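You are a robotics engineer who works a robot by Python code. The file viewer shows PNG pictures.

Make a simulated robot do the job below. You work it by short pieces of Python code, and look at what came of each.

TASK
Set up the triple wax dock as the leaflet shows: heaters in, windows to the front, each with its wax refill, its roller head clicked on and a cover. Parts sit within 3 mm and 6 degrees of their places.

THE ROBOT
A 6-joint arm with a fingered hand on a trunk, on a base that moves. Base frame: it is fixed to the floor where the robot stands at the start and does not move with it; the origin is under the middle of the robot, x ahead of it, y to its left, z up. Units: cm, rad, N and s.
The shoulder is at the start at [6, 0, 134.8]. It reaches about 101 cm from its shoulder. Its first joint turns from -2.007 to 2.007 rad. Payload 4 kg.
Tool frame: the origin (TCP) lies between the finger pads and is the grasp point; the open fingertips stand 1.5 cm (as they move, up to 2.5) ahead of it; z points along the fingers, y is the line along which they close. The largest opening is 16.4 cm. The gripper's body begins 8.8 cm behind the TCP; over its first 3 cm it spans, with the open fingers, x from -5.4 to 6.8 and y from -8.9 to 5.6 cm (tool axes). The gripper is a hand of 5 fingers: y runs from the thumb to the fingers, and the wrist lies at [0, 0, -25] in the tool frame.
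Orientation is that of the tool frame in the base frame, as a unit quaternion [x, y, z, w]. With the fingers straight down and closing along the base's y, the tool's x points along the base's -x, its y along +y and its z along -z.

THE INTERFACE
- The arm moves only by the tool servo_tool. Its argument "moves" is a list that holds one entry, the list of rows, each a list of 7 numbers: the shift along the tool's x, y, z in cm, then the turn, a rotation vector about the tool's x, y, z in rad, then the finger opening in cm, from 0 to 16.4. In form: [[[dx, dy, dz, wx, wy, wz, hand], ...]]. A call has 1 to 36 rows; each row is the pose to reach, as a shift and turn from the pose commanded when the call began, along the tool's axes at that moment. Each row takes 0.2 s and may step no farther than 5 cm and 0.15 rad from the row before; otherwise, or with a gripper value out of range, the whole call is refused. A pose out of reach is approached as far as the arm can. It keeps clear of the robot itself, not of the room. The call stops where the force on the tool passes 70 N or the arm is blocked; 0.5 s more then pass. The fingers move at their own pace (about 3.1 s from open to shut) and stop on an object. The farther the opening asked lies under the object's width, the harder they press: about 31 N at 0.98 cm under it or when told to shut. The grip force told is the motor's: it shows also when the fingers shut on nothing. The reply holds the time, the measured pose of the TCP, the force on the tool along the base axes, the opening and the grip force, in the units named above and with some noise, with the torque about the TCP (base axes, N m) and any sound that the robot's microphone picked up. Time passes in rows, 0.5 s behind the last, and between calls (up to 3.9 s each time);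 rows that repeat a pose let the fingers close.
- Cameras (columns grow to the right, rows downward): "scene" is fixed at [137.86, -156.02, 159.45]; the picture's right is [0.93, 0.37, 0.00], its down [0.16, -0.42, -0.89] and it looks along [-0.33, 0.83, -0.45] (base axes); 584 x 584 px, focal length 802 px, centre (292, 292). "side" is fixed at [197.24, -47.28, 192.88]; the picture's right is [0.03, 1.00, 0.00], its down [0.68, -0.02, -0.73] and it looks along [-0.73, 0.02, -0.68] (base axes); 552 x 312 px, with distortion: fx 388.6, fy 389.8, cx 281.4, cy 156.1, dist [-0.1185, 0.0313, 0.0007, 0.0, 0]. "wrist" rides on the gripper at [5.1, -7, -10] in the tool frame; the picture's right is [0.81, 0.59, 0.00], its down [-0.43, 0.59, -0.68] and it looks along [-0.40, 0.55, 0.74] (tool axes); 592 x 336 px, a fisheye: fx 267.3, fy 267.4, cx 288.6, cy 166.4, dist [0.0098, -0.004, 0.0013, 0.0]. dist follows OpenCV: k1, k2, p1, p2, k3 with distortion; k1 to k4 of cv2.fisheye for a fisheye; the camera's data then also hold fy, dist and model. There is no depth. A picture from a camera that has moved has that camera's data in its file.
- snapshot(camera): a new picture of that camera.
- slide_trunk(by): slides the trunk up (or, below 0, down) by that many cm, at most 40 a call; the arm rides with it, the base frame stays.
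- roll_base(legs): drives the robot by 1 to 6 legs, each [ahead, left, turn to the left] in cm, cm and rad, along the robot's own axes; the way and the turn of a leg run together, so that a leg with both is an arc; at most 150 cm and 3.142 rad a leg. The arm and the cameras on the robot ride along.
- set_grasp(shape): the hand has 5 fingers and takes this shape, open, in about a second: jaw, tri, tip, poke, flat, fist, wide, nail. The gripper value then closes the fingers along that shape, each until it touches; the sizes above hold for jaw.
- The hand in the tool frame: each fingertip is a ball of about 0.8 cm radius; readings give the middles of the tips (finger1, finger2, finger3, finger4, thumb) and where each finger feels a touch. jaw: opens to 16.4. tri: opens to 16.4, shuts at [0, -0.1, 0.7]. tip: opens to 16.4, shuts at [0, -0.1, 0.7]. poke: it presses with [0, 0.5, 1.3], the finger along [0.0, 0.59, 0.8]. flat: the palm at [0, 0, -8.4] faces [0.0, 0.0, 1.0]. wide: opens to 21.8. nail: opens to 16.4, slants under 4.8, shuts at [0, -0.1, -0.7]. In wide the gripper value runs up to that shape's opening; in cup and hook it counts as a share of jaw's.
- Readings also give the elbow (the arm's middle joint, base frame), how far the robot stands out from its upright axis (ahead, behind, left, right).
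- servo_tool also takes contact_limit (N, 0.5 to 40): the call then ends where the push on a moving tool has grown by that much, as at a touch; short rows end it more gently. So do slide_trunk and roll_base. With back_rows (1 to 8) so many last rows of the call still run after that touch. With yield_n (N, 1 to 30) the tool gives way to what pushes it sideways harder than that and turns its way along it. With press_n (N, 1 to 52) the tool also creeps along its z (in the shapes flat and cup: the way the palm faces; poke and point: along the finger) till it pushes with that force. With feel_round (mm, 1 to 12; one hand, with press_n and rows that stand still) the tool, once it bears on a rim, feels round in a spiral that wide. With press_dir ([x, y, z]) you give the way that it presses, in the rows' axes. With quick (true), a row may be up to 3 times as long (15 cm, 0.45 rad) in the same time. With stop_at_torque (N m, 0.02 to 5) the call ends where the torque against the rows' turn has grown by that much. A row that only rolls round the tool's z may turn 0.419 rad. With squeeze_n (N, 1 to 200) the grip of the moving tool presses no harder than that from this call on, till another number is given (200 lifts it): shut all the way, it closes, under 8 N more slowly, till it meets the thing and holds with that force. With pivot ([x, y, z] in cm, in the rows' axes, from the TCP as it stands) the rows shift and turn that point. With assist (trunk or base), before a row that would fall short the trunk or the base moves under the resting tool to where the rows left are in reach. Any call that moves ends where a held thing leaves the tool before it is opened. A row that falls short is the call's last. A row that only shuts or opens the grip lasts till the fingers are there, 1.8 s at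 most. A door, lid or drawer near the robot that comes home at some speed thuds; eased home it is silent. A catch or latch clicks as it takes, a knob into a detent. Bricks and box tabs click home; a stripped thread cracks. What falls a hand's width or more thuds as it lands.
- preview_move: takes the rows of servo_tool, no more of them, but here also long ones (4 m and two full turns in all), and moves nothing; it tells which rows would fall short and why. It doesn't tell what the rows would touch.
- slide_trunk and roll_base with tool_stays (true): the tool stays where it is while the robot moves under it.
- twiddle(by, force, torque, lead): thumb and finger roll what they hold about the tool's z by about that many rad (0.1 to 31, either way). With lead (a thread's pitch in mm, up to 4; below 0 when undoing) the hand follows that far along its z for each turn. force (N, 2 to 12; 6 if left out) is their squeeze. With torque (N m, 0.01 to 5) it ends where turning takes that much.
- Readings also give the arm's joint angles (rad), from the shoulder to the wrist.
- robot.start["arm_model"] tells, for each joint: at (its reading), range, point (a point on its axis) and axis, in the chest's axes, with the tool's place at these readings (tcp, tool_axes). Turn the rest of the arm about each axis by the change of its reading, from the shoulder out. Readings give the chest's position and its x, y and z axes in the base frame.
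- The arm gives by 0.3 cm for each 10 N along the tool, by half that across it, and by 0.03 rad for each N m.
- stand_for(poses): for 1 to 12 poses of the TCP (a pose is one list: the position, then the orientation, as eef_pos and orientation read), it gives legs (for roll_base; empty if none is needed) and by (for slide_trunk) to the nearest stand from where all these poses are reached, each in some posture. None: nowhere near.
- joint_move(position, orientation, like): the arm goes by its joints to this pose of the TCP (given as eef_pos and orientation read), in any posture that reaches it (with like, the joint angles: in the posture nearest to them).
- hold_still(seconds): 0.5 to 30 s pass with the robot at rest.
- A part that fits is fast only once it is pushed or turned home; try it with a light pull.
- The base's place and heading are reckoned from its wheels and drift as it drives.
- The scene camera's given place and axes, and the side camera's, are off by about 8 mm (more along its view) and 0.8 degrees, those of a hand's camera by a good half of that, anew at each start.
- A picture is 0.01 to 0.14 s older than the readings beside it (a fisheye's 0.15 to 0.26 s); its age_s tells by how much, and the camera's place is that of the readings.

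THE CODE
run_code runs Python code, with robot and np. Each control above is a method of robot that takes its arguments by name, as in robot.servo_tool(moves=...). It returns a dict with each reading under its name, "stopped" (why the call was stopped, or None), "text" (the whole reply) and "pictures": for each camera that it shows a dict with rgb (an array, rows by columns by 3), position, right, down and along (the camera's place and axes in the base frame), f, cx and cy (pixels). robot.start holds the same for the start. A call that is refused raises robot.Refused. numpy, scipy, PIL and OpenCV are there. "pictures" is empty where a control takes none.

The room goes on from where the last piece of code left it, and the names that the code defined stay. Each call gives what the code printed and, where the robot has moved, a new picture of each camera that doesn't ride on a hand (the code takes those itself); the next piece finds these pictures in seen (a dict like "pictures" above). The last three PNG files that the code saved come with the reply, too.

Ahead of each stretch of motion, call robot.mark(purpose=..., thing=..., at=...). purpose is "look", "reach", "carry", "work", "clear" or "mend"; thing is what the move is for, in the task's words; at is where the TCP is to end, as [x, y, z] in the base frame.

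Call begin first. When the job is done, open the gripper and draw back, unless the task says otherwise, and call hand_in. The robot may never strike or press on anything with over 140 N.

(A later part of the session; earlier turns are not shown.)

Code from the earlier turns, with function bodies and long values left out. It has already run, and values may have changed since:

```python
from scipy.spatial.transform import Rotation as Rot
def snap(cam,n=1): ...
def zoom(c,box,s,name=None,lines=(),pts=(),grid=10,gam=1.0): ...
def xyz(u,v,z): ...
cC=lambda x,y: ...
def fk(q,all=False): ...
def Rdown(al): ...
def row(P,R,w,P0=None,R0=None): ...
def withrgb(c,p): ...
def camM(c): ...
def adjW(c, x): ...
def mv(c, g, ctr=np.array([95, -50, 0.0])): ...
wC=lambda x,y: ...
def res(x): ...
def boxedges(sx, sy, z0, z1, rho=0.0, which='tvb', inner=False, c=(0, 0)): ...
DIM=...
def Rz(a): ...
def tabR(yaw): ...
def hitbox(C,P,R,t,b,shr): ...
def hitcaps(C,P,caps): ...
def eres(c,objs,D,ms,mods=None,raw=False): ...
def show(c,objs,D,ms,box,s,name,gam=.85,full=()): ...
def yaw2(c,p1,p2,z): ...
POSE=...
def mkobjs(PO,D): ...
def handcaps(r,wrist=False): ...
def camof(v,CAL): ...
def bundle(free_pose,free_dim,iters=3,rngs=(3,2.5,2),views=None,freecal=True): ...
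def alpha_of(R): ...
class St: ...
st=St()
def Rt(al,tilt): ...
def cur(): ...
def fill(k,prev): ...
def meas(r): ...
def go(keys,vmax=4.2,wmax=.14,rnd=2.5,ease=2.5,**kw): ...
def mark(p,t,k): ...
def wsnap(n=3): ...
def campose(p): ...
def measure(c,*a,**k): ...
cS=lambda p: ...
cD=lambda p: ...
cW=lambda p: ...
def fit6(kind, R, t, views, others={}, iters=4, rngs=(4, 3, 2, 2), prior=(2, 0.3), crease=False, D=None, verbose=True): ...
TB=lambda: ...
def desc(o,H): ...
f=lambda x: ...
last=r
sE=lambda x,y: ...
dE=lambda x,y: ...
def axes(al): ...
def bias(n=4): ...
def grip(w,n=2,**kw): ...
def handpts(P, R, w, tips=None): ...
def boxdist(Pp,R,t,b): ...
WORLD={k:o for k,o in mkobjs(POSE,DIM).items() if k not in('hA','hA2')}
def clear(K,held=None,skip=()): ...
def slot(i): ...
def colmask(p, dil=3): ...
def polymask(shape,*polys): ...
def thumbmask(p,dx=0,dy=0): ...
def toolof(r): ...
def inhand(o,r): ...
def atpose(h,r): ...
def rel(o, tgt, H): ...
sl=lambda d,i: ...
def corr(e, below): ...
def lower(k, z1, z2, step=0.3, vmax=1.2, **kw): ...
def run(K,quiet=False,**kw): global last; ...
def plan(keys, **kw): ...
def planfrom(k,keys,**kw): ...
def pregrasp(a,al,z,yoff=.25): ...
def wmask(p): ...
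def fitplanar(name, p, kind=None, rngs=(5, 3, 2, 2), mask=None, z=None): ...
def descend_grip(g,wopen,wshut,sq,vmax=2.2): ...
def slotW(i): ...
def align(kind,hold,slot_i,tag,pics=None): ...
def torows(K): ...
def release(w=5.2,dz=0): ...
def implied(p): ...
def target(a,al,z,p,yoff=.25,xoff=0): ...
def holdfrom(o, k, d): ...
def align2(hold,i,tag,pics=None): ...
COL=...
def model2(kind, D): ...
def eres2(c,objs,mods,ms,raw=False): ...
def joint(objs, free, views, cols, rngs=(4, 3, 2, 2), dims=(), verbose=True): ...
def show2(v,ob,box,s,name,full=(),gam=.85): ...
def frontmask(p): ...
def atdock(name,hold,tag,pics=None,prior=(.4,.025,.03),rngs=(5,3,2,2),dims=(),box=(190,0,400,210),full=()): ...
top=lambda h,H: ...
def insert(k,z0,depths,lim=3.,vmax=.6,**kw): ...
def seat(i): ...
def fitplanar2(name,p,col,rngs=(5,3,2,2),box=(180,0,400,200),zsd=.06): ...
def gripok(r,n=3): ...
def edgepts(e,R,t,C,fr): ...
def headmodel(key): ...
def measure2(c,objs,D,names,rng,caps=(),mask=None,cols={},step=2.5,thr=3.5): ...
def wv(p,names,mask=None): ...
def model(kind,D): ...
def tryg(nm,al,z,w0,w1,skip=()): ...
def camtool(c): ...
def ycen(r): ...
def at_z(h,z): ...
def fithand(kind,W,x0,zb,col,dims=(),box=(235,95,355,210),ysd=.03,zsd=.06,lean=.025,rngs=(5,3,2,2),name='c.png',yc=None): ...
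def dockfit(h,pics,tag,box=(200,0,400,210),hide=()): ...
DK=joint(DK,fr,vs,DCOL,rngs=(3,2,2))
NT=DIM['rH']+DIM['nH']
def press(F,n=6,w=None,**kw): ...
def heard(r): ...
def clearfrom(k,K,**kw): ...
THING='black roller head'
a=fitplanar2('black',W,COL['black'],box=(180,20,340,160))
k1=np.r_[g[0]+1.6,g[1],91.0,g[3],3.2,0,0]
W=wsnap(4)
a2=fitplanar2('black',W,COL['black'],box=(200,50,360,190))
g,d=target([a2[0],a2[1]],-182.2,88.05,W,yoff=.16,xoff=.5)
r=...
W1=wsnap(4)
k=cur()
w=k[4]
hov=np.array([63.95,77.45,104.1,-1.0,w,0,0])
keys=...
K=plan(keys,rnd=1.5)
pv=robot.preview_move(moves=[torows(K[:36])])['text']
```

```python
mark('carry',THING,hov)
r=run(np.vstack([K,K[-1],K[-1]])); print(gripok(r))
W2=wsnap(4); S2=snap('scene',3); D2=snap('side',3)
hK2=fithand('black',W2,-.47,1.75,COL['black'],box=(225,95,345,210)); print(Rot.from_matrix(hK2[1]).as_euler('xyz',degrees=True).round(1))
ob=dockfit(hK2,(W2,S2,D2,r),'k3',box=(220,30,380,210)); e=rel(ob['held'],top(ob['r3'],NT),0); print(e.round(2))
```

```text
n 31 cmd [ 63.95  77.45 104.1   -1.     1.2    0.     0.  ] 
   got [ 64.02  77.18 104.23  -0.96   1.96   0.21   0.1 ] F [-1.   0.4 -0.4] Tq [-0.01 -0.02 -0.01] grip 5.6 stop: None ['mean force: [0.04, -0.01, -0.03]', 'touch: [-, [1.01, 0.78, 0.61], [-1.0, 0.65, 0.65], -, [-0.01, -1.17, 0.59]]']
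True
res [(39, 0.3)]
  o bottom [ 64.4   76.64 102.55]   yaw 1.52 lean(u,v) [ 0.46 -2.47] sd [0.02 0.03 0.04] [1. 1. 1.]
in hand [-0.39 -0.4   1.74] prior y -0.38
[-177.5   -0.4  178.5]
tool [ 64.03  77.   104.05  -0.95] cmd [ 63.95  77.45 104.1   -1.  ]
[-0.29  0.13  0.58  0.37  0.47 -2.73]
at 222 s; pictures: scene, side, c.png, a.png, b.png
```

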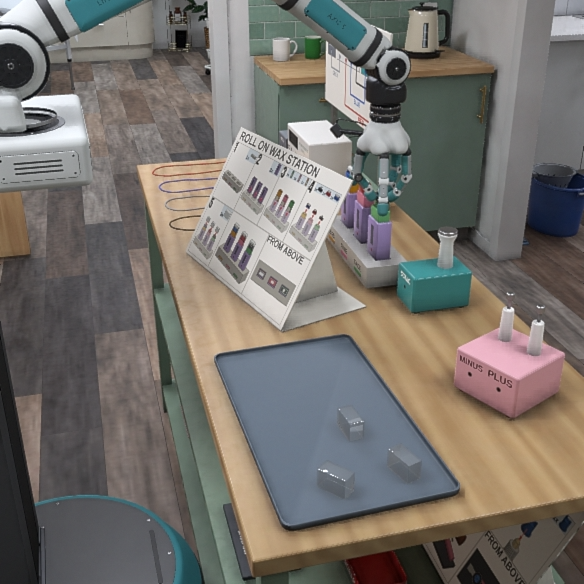

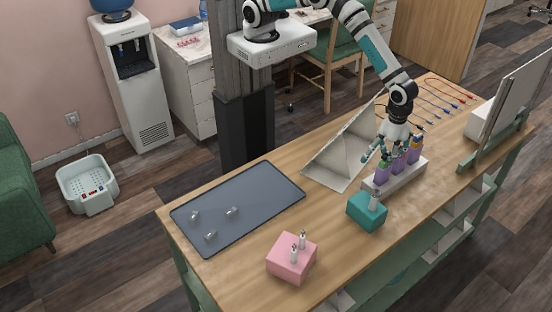

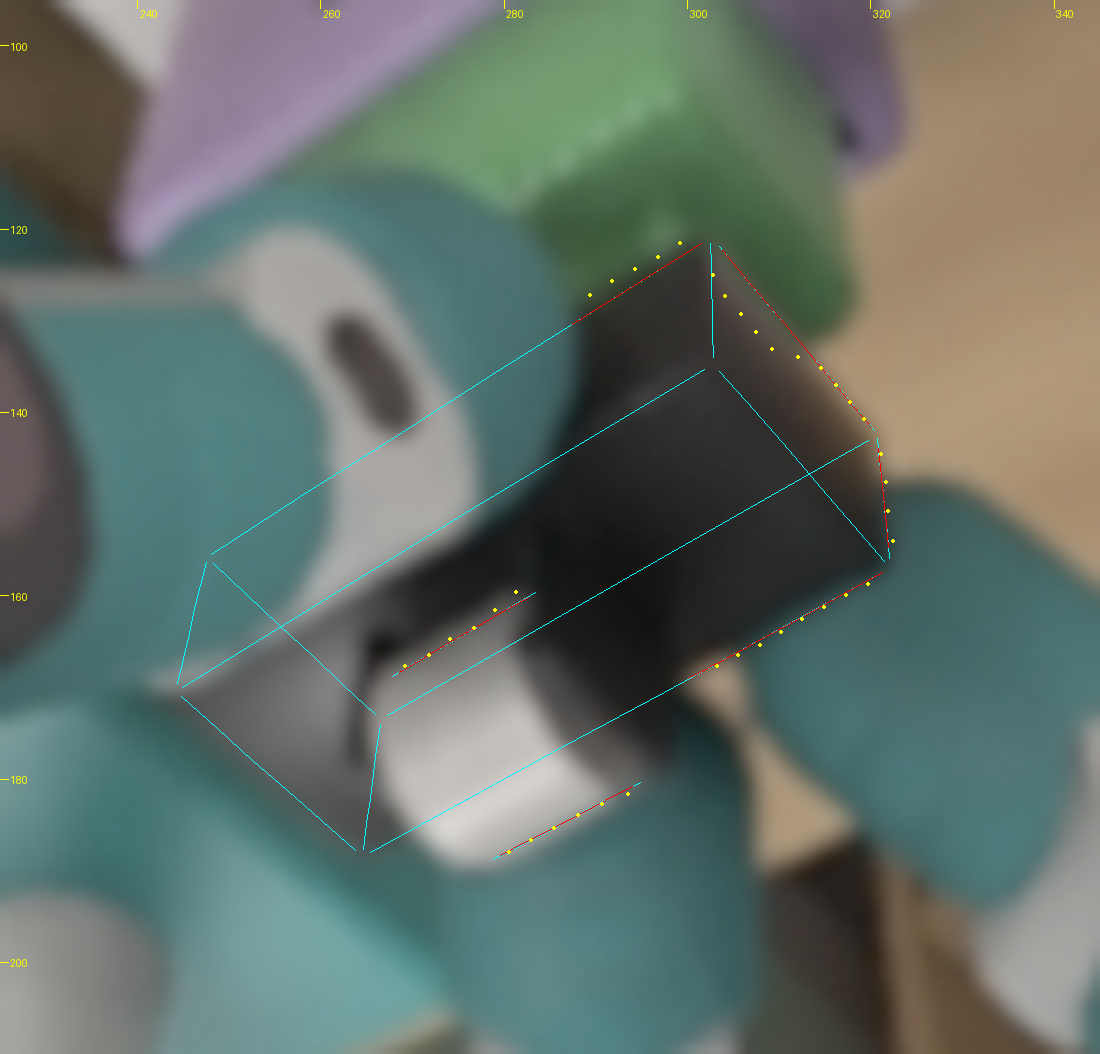

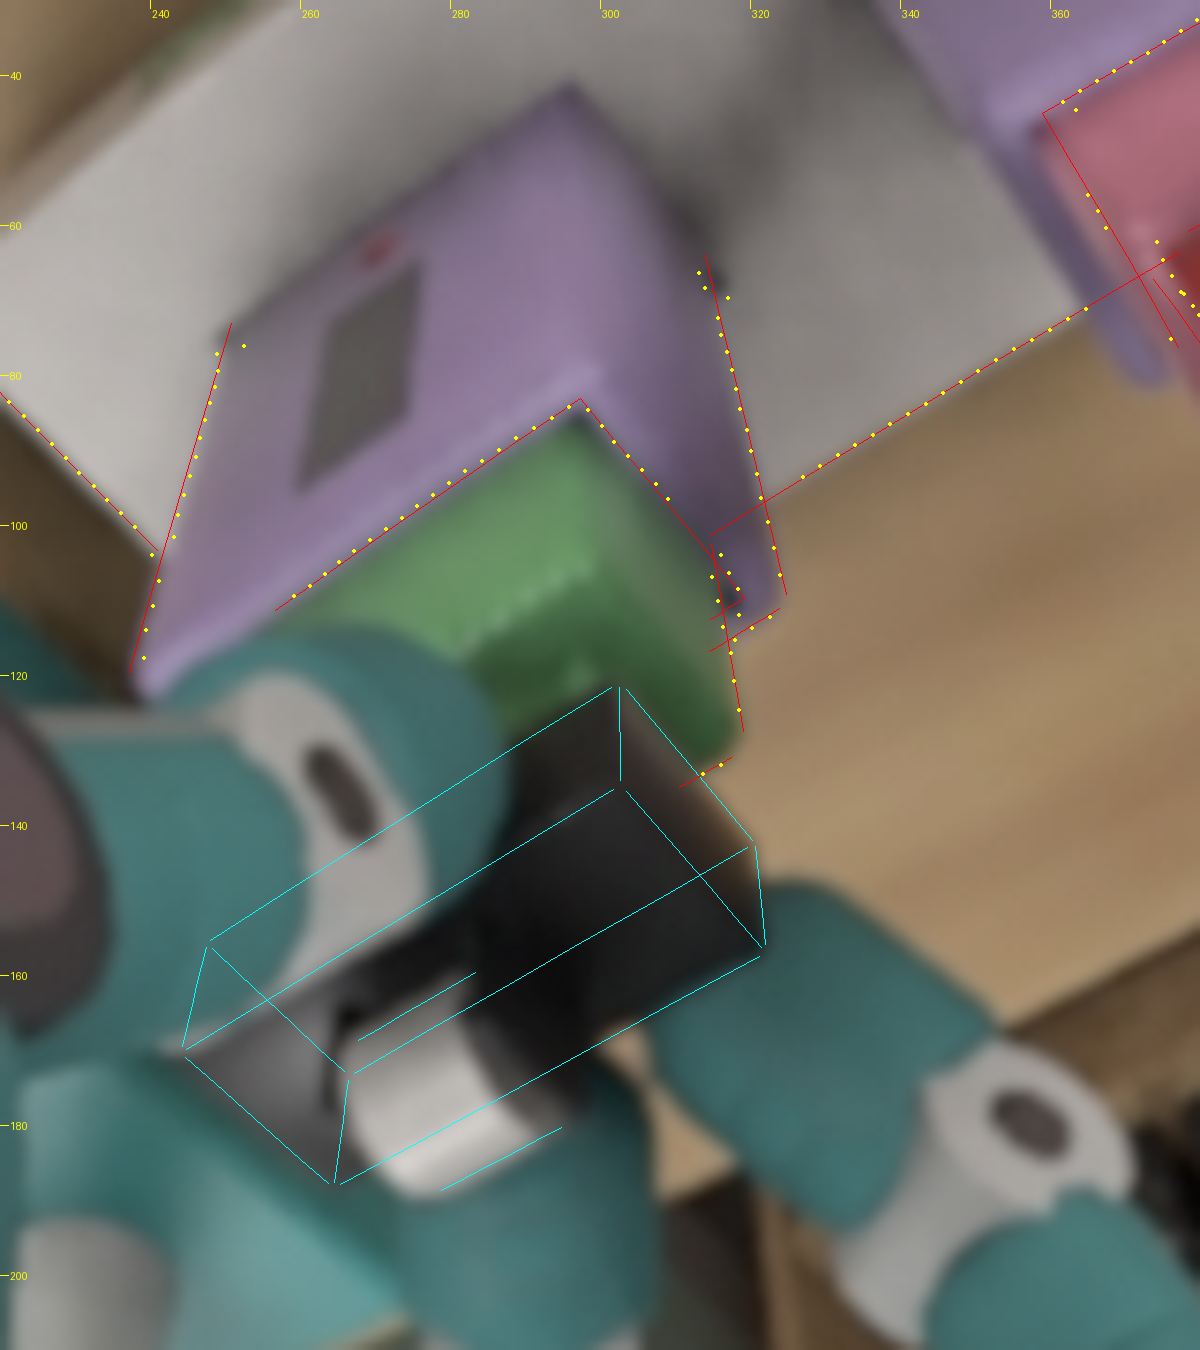

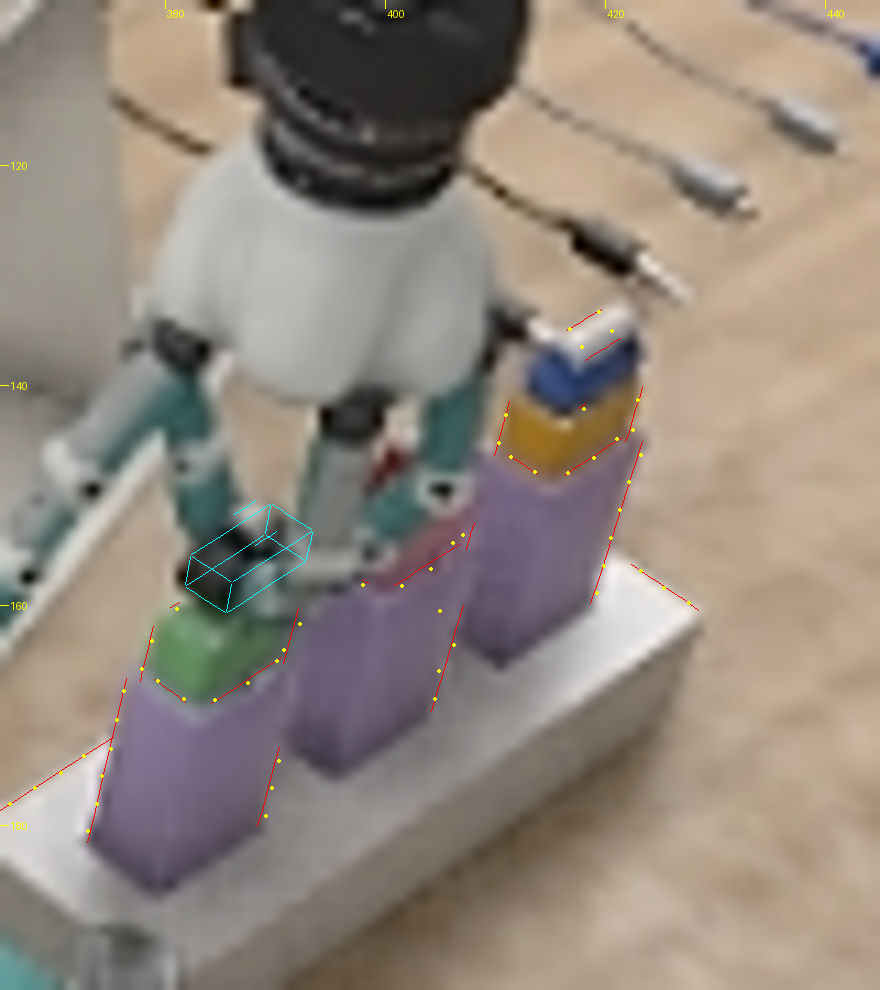

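```python
k=cur(); k[0]+=.14; k[1]-=.12; k[3]-=.3
K=np.tile(k,(8,1)); K[:,2]=[103.9,103.75,103.6,103.45,103.3,103.15,103.0,102.85]
r=run(K,contact_limit=2.5)
W4=wsnap(4); S4=snap('scene',3); D4=snap('side',3)
hK4=fithand('black',W4,-.44,1.74,COL['black'],box=(225,95,345,210)); print(Rot.from_matrix(hK4[1]).as_euler('xyz',degrees=True).round(1))
ob=dockfit(hK4,(W4,S4,D4,r),'k3b',box=(220,30,380,210)); e=rel(ob['held'],top(ob['r3'],NT),0); print(e.round(2))
```

```text
n 8 cmd [ 64.09  77.33 103.48  -1.3    1.2    0.     0.  ] 
   got [ 64.23  77.   103.58  -1.42   1.94   0.21   0.1 ] F [-1.   1.1  1. ] Tq [0.03 0.02 0.  ] grip 5.1 stop: stopped in row 7: the force on the tool changed by as much as was asked; the commanded pose now lies on the row's line, as far along as the tool got ['touch: [-, [1.02, 0.66, 0.62], [-1.0, 0.71, 0.72], -, [0.05, -1.18, 0.6]]']
res [(27, 0.11)]
  o bottom [ 64.44  76.71 101.73]   yaw -0.51 lean(u,v) [ 0.3  -1.75] sd [0.02 0.03 0.04] [1.  1.  1.1]
in hand [-0.36 -0.38  1.77] prior y -0.37
[-178.3   -0.3 -179.5]
tool [ 64.26  76.9  103.47  -1.37] cmd [ 64.09  77.33 103.48  -1.3 ]
[-0.09  0.04 -0.   -2.    0.19 -1.91]
at 224 s; pictures: scene, side, c.png, a.png, b.png
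```

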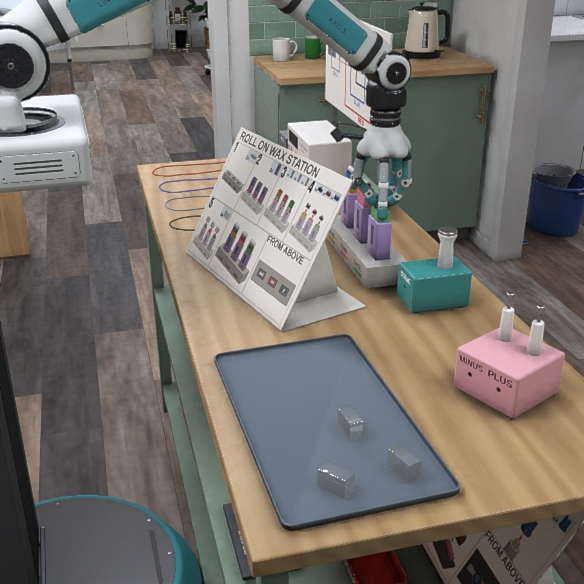

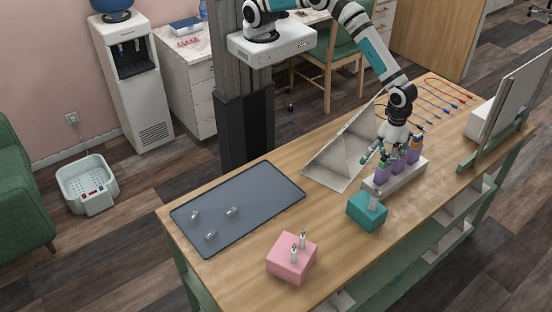

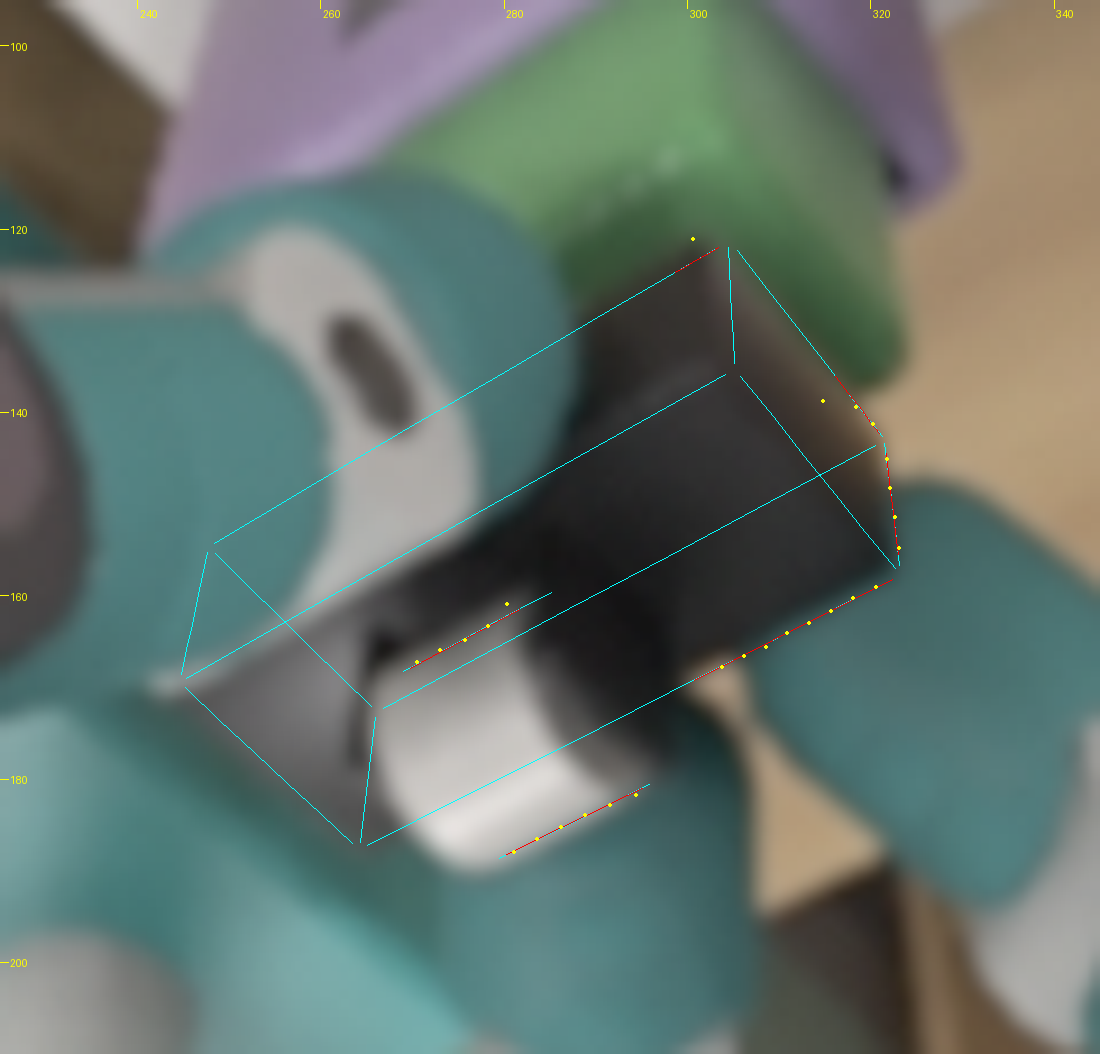

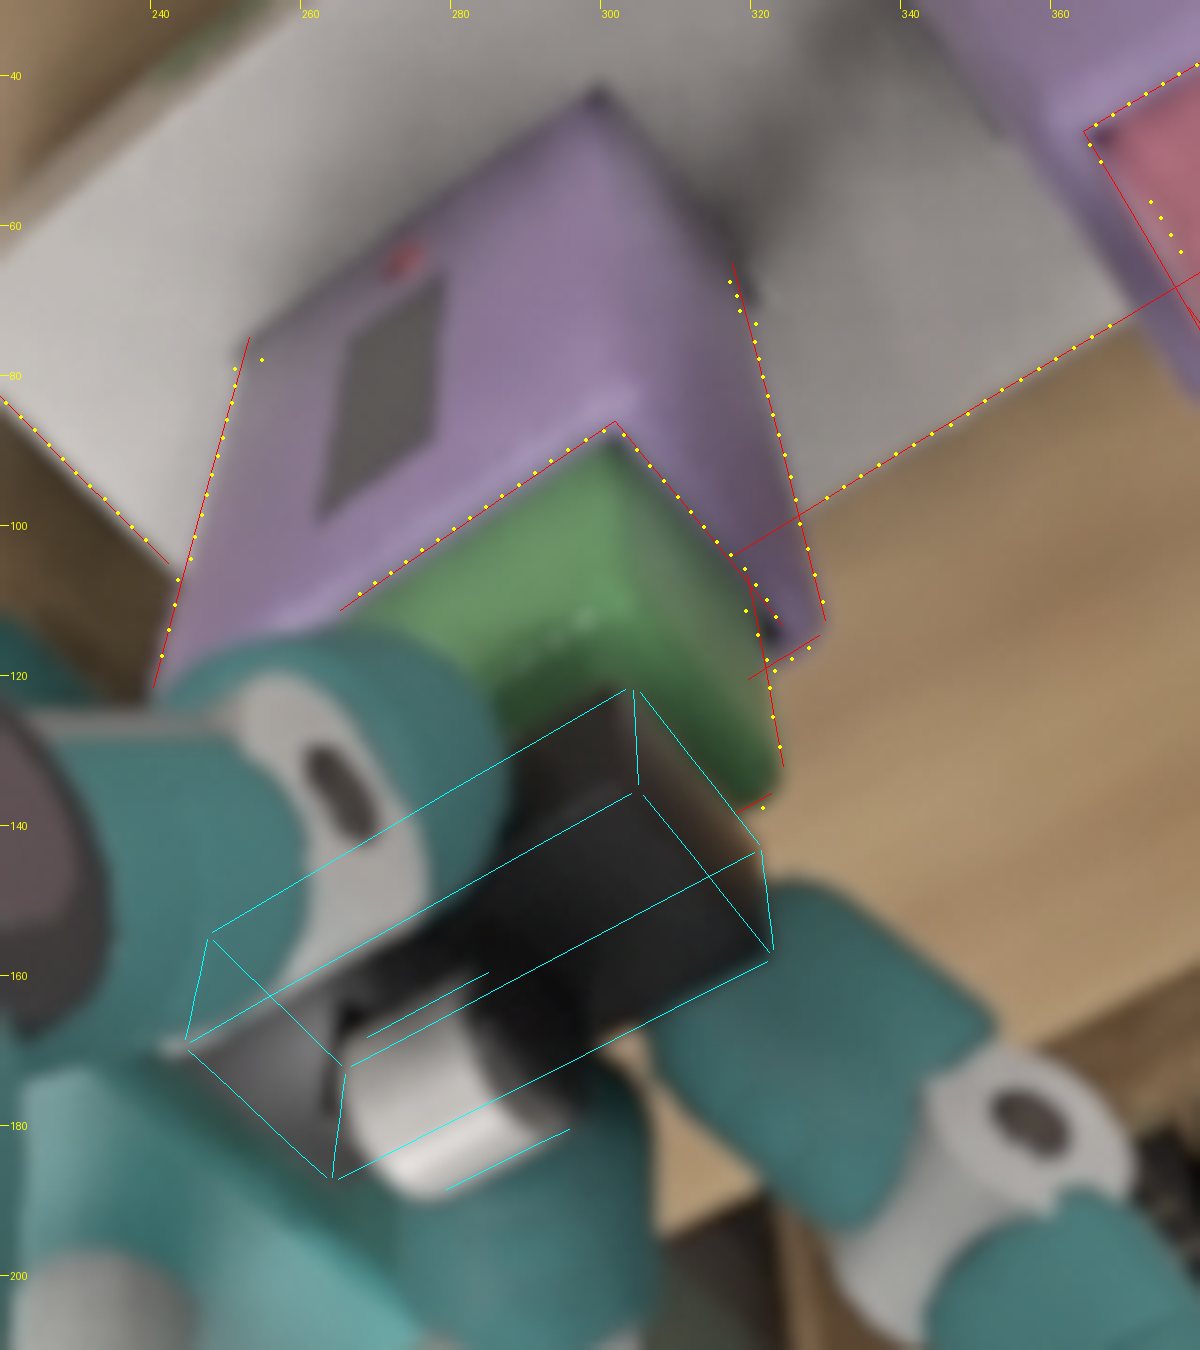

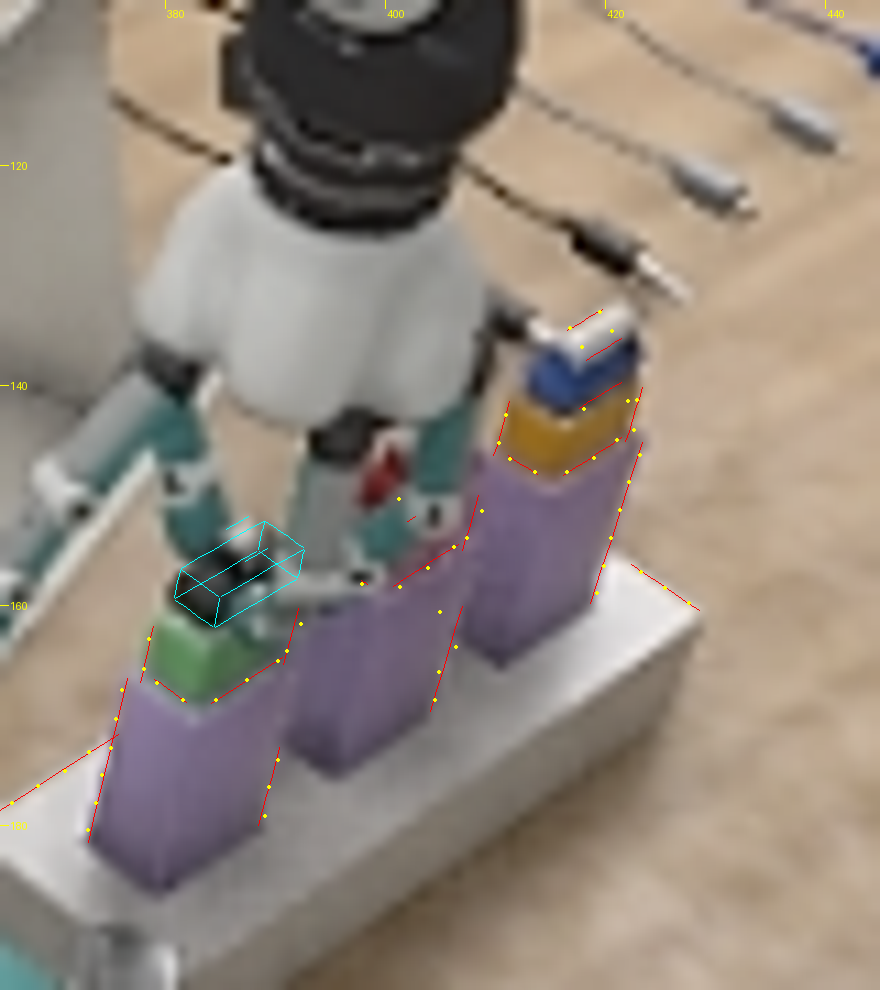

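```python
k=cur(); mark('work',THING,(k[0],k[1],102.9))
z0=meas(last)[2]
r=press(13,5,w=0.8,squeeze_n=12)
W5=wsnap(3); zoom(cW(W5),(225,60,345,210),7,'a.png')
print('sank',z0-meas(r)[2], r.get('touch'))
```

```text
n 5 cmd [ 64.09  77.33 102.52  -1.3    0.8    0.     0.  ] 
   got [ 64.03  77.2  102.96  -1.42   2.05   0.41   0.2 ] F [-1.7 -0.1 11.5] Tq [-0.    0.01  0.01] grip 12.2 stop: None ['mean force: [-1.02, 0.6, 11.66]', 'touch: [-, [0.95, 0.66, 0.9], [-1.0, 0.67, 0.52], -, [0.02, -1.24, 0.58]]', 'heard: snap']
['force: [-1.1, 1.3, 11.5]', 'mean force: [-1.02, 0.6, 11.66]', 'width: 2.05', 'finger_force: 12.2', 'fingertips: [[8.93, -2.87, 0.56], [0.89, 1.17, 0.65], [-0.99, 1.27, 0.48], [-8.92, -2.89, 0.57], [0.02, -1.7, 0.66]]', 'touch: [-, [0.95, 0.66, 0.9], [-1.0, 0.67, 0.52], -, [0.02, -1.24, 0.58]]', 'heard: snap']
sank 0.6200000000000045 [None, [0.95, 0.66, 0.9], [-1.0, 0.67, 0.52], None, [0.02, -1.24, 0.58]]
at 226 s; pictures: scene, side, a.png
```

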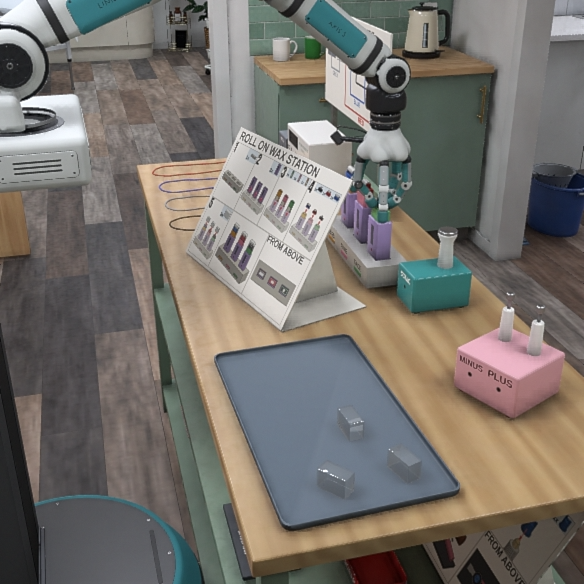

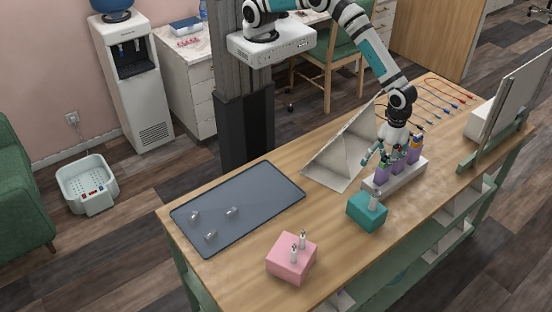

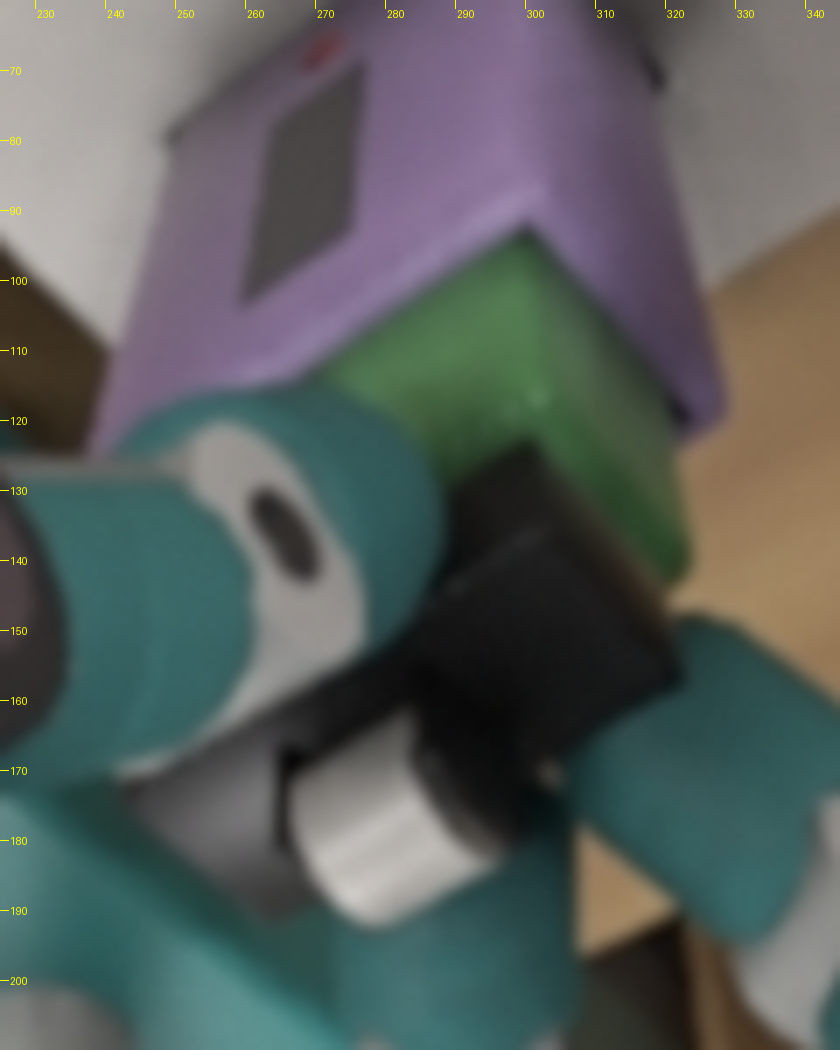

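```python
k=cur(); k1=k.copy(); k1[2]+=.8
mark('work',THING,k1)
r=run([(k+k1)/2,k1,k1,k1])
W6=wsnap(3); zoom(cW(W6),(225,60,345,210),6,'a.png')
for Dd in (WORLD,DK):
    o=top(Dd['r3'],DIM['rH']); Dd['k3']=('black',o[1],o[2])
WORLD.pop('black')
for nm,al in(('cov1',40),('cov3',6.2),('cov2',17.3),('cov2',-162.7),('cov1',-140),('cov3',-173.8)): tryg(nm,al,88.9,4.2,2.3)
for nm,al in(('cov1',40),('cov3',6.2),('cov2',17.3)):
    g=pregrasp(POSE[nm],al,88.8,.17); k=cur()
    KK=np.array([[64,77.3,116,0,4,0,0],[88,75,116,0,4,0,0],[g[0],g[1],96,al,4,0,0],[g[0],g[1],88.6,al,4,0,0]])
    print(nm,robot.preview_move(moves=[torows(KK)])['text'].split('\nfingertips')[0])
```

```text
n 4 cmd [ 64.09  77.33 103.32  -1.3    0.8    0.     0.  ] 
   got [ 64.08  77.03 103.02  -1.42   1.98  -0.05   0.1 ] F [ 1.4  0.7 -1. ] Tq [0.01 0.01 0.  ] grip 12.1 stop: None ['mean force: [0.23, -0.01, -1.54]', 'touch: [-, [0.87, 0.72, 0.64], [-1.0, 0.76, 0.58], -, [0.07, -1.26, 0.6]]']
cov1 40 clearance {('hand', 'cov2'): (3.3, [126.0, 48.0, 89.0])}
cov3 6 clearance {('hand', 'cov1'): (1.2, [114.0, 54.0, 89.0]), ('hand', 'cov2'): (3.2, [114.0, 54.0, 89.0])}
cov2 17 clearance {('hand', 'cov3'): (-0.5, [125.0, 58.0, 89.0]), ('hand', 'cov1'): (3.0, [125.0, 58.0, 89.0])}
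cov2 -163 clearance {('hand', 'cov3'): (2.0, [125.0, 58.0, 89.0])}
cov1 -140 clearance {('hand', 'cov2'): (2.9, [126.0, 48.0, 89.0])}
cov3 -174 clearance {('hand', 'cov2'): (-1.3, [114.0, 54.0, 89.0])}
cov1 every row is in reach
cov3 every row is in reach
cov2 every row is in reach
at 228 s; pictures: scene, side, a.png
```

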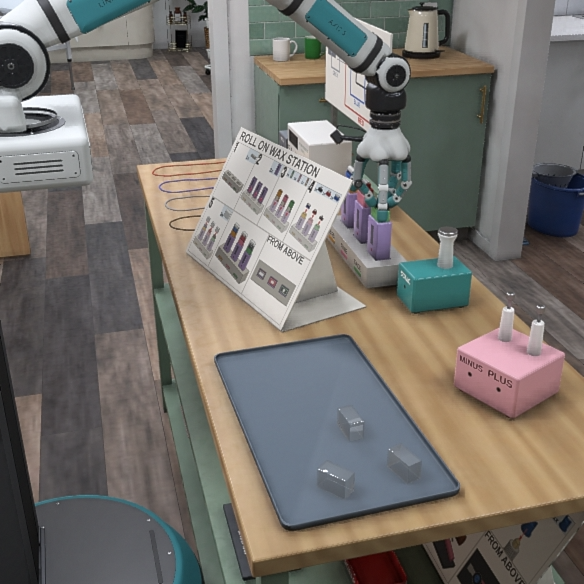

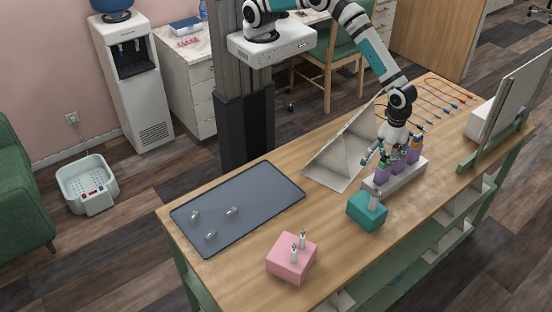

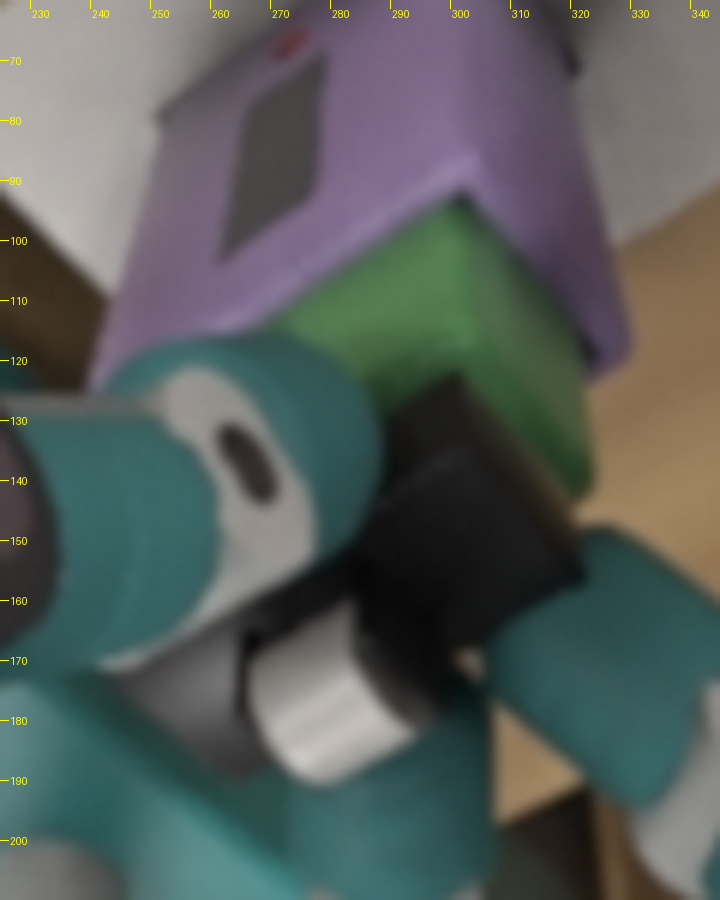

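```python
k=cur(); st.P=xyz(k[0],k[1],k[2]-.35); k=cur(); ka=k.copy(); ka[2]-=.15; kb=ka.copy(); kb[4]=3.2
g=pregrasp(POSE['cov1'],40,95.5,.17); g[1]+=.15
keys=[[k[0],k[1],110.5,-1.3,3.2,0,0],[72,77.5,116,0,4.0,0,0],[88,75,116,8,4.0,0,0],[114,56,107,35,4.0,0,0],[g[0],g[1],99.5,40,4.0,0,0],np.r_[g,4.0,0,0]]
K=planfrom(kb,keys); print(len(K)); clearfrom(kb,K,skip=('k3','r3','h3'))
mark('clear',THING,(k[0],k[1],110))
r=run([ka,kb],squeeze_n=6); print(r['fingertips'],r.get('touch'))
assert r['width']>2.9
THING='cover'
pv=robot.preview_move(moves=[torows(K)])['text']; print(pv.split('\n')[0]); assert pv.startswith('every')
mark('reach',THING,(g[0],g[1],88.8))
r=run(np.vstack([K,K[-1],K[-1]]))
W=wsnap(5)
a=fitplanar2('cov1',W,None,box=(200,20,380,180)); print(a)
print('implied-cmd',(meas(implied(W))-cur())[:4].round(2),'meas-cmd',(meas(r)-cur())[:4].round(2))
zoom(cW(W),(220,40,360,160),8,'b.png')
```

```text
23
clearance {('hand', 'h2'): (3.3, [64.0, 77.0, 103.0]), ('hand', 'r2'): (1.5, [64.0, 77.0, 103.0]), ('hand', 'r2+'): (1.5, [64.0, 77.0, 103.0]), ('hand', 'k2'): (0.9, [64.0, 77.0, 103.0]), ('hand', 'k2+'): (1.0, [64.0, 77.0, 103.0])}
n 2 cmd [ 64.09  77.33 102.82  -1.3    3.2    0.     0.  ] 
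   got [ 64.26  76.97 102.9   -1.42   3.18  -0.05   0.1 ] F [0.1 0.7 0.4] Tq [ 0.02 -0.04 -0.01] grip 0.1 stop: None []
[[11.09, -3.62, -0.92], [1.56, 2.02, 0.73], [-1.39, 1.92, 0.74], [-11.0, -3.63, -0.97], [-0.05, -2.46, 0.73]] None
every row is in reach
n 25 cmd [125.73  48.47  95.5   40.     4.     0.     0.  ] 
   got [125.87  48.37  95.44  40.15   3.92   0.08   0.08] F [-0.   0.6  0.1] Tq [-0.02  0.    0.  ] grip 0.0 stop: None ['mean force: [0.26, -0.06, -0.15]']
res [(63, 0.31)]
  cov1 bottom [126.1   48.08  86.15]   yaw 40.32 lean(u,v) [-0.   -0.01] sd [0.01 0.03 0.05] [0.  0.  0.5]
shift [ 0.19  0.01 -0.02]
[126.097  48.082  40.323  86.152]
implied-cmd [ 0.17 -0.19 -0.06  0.1 ] meas-cmd [ 0.14 -0.11 -0.06  0.15]
at 235 s; pictures: scene, side, a.png, b.png
```

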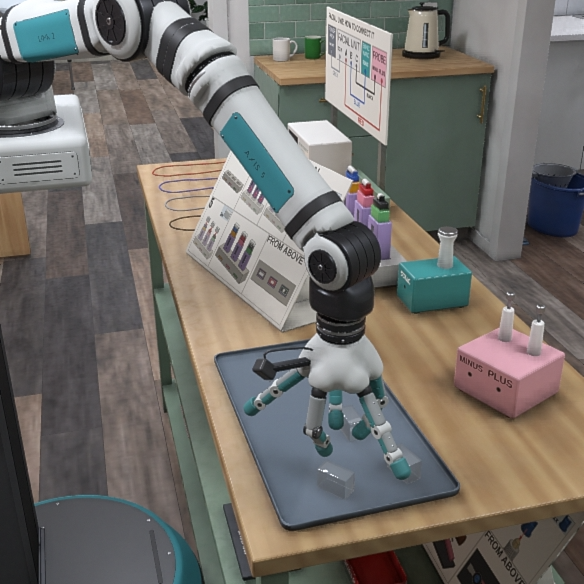

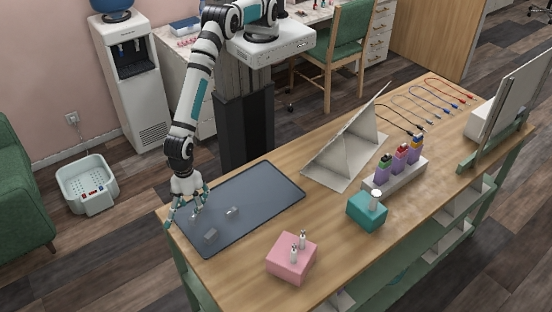

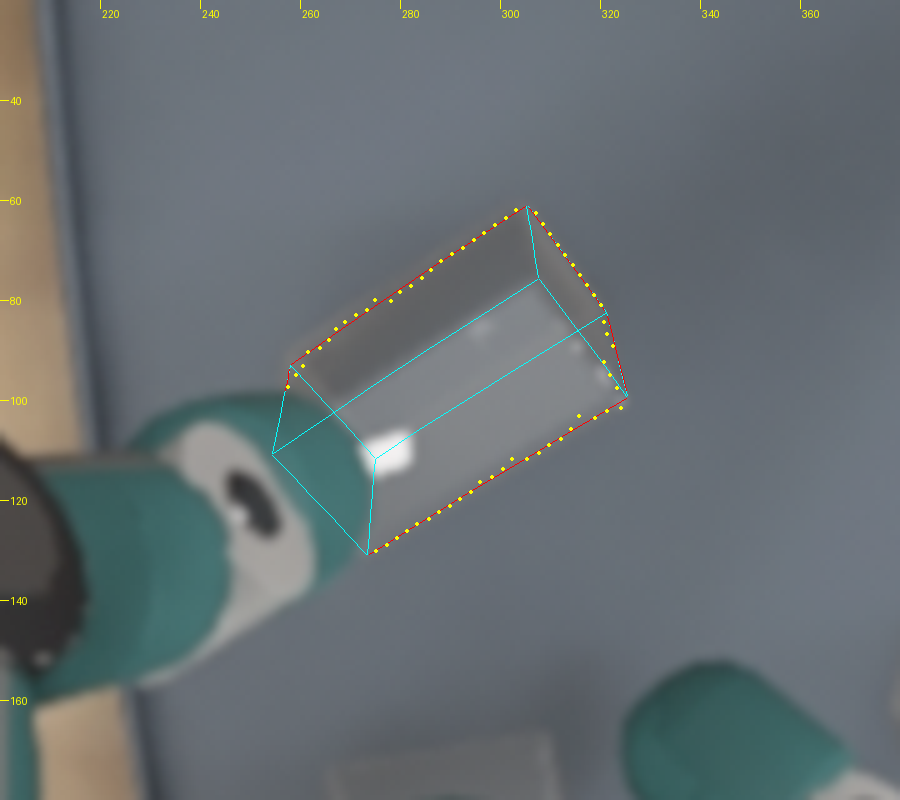

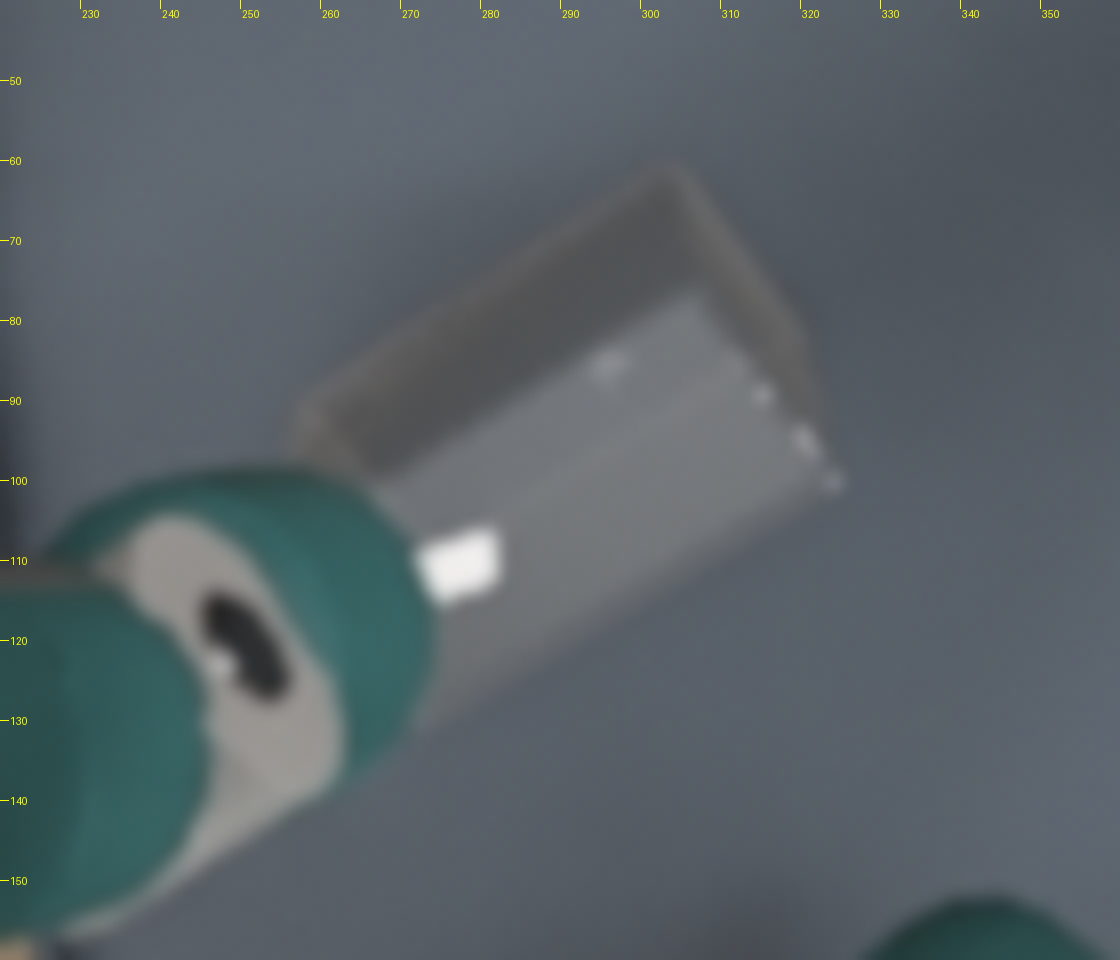

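```python
g,d=target(a,a[2],88.8,W,yoff=.16,xoff=.1); print(g)
mark('reach',THING,g)
r=descend_grip(g,4.0,1.7,5)
print(gripok(r), r['fingertips'], r.get('touch'))
W1=wsnap(5); zoom(cW(W1),(225,70,365,220),7,'b.png',gam=.8)
if gripok(r): hC=fithand('cover',W1,0,2.65,None,box=(225,70,365,220)); print(Rot.from_matrix(hC[1]).as_euler('xyz',degrees=True).round(1))
```

```text
implied-cmd [ 0.17 -0.19 -0.06  0.1  -4.    0.09  0.07]
[125.75   48.333  88.865  40.226]
n 9 cmd [125.75  48.33  88.86  40.23   1.7    0.     0.  ] 
   got [125.86  48.18  88.93  40.15   2.24   0.08   0.08] F [ 0.  -1.   0.4] Tq [ 0.01 -0.01  0.  ] grip 4.9 stop: None ['mean force: [-0.04, 0.08, -0.24]', 'touch: [-, [1.22, 0.97, 0.69], [-1.04, 1.08, 0.67], -, [0.07, -1.42, 0.73]]']
True [[10.0, -3.26, -0.06], [1.17, 1.63, 0.67], [-1.13, 1.55, 0.71], [-10.15, -3.23, -0.06], [0.01, -1.99, 0.78]] [None, [1.22, 0.97, 0.69], [-1.04, 1.08, 0.67], None, [0.07, -1.42, 0.73]]
res [(81, 0.39)]
  o bottom [126.09  47.67  86.37]   yaw 1.51 lean(u,v) [-0.89 -2.17] sd [0.01 0.02 0.02] [0.5 0.6 0.5]
in hand [-0.27 -0.42  2.57] prior y -0.36
[-177.9    1.   178.5]
at 238 s; pictures: scene, side, b.png, c.png
```

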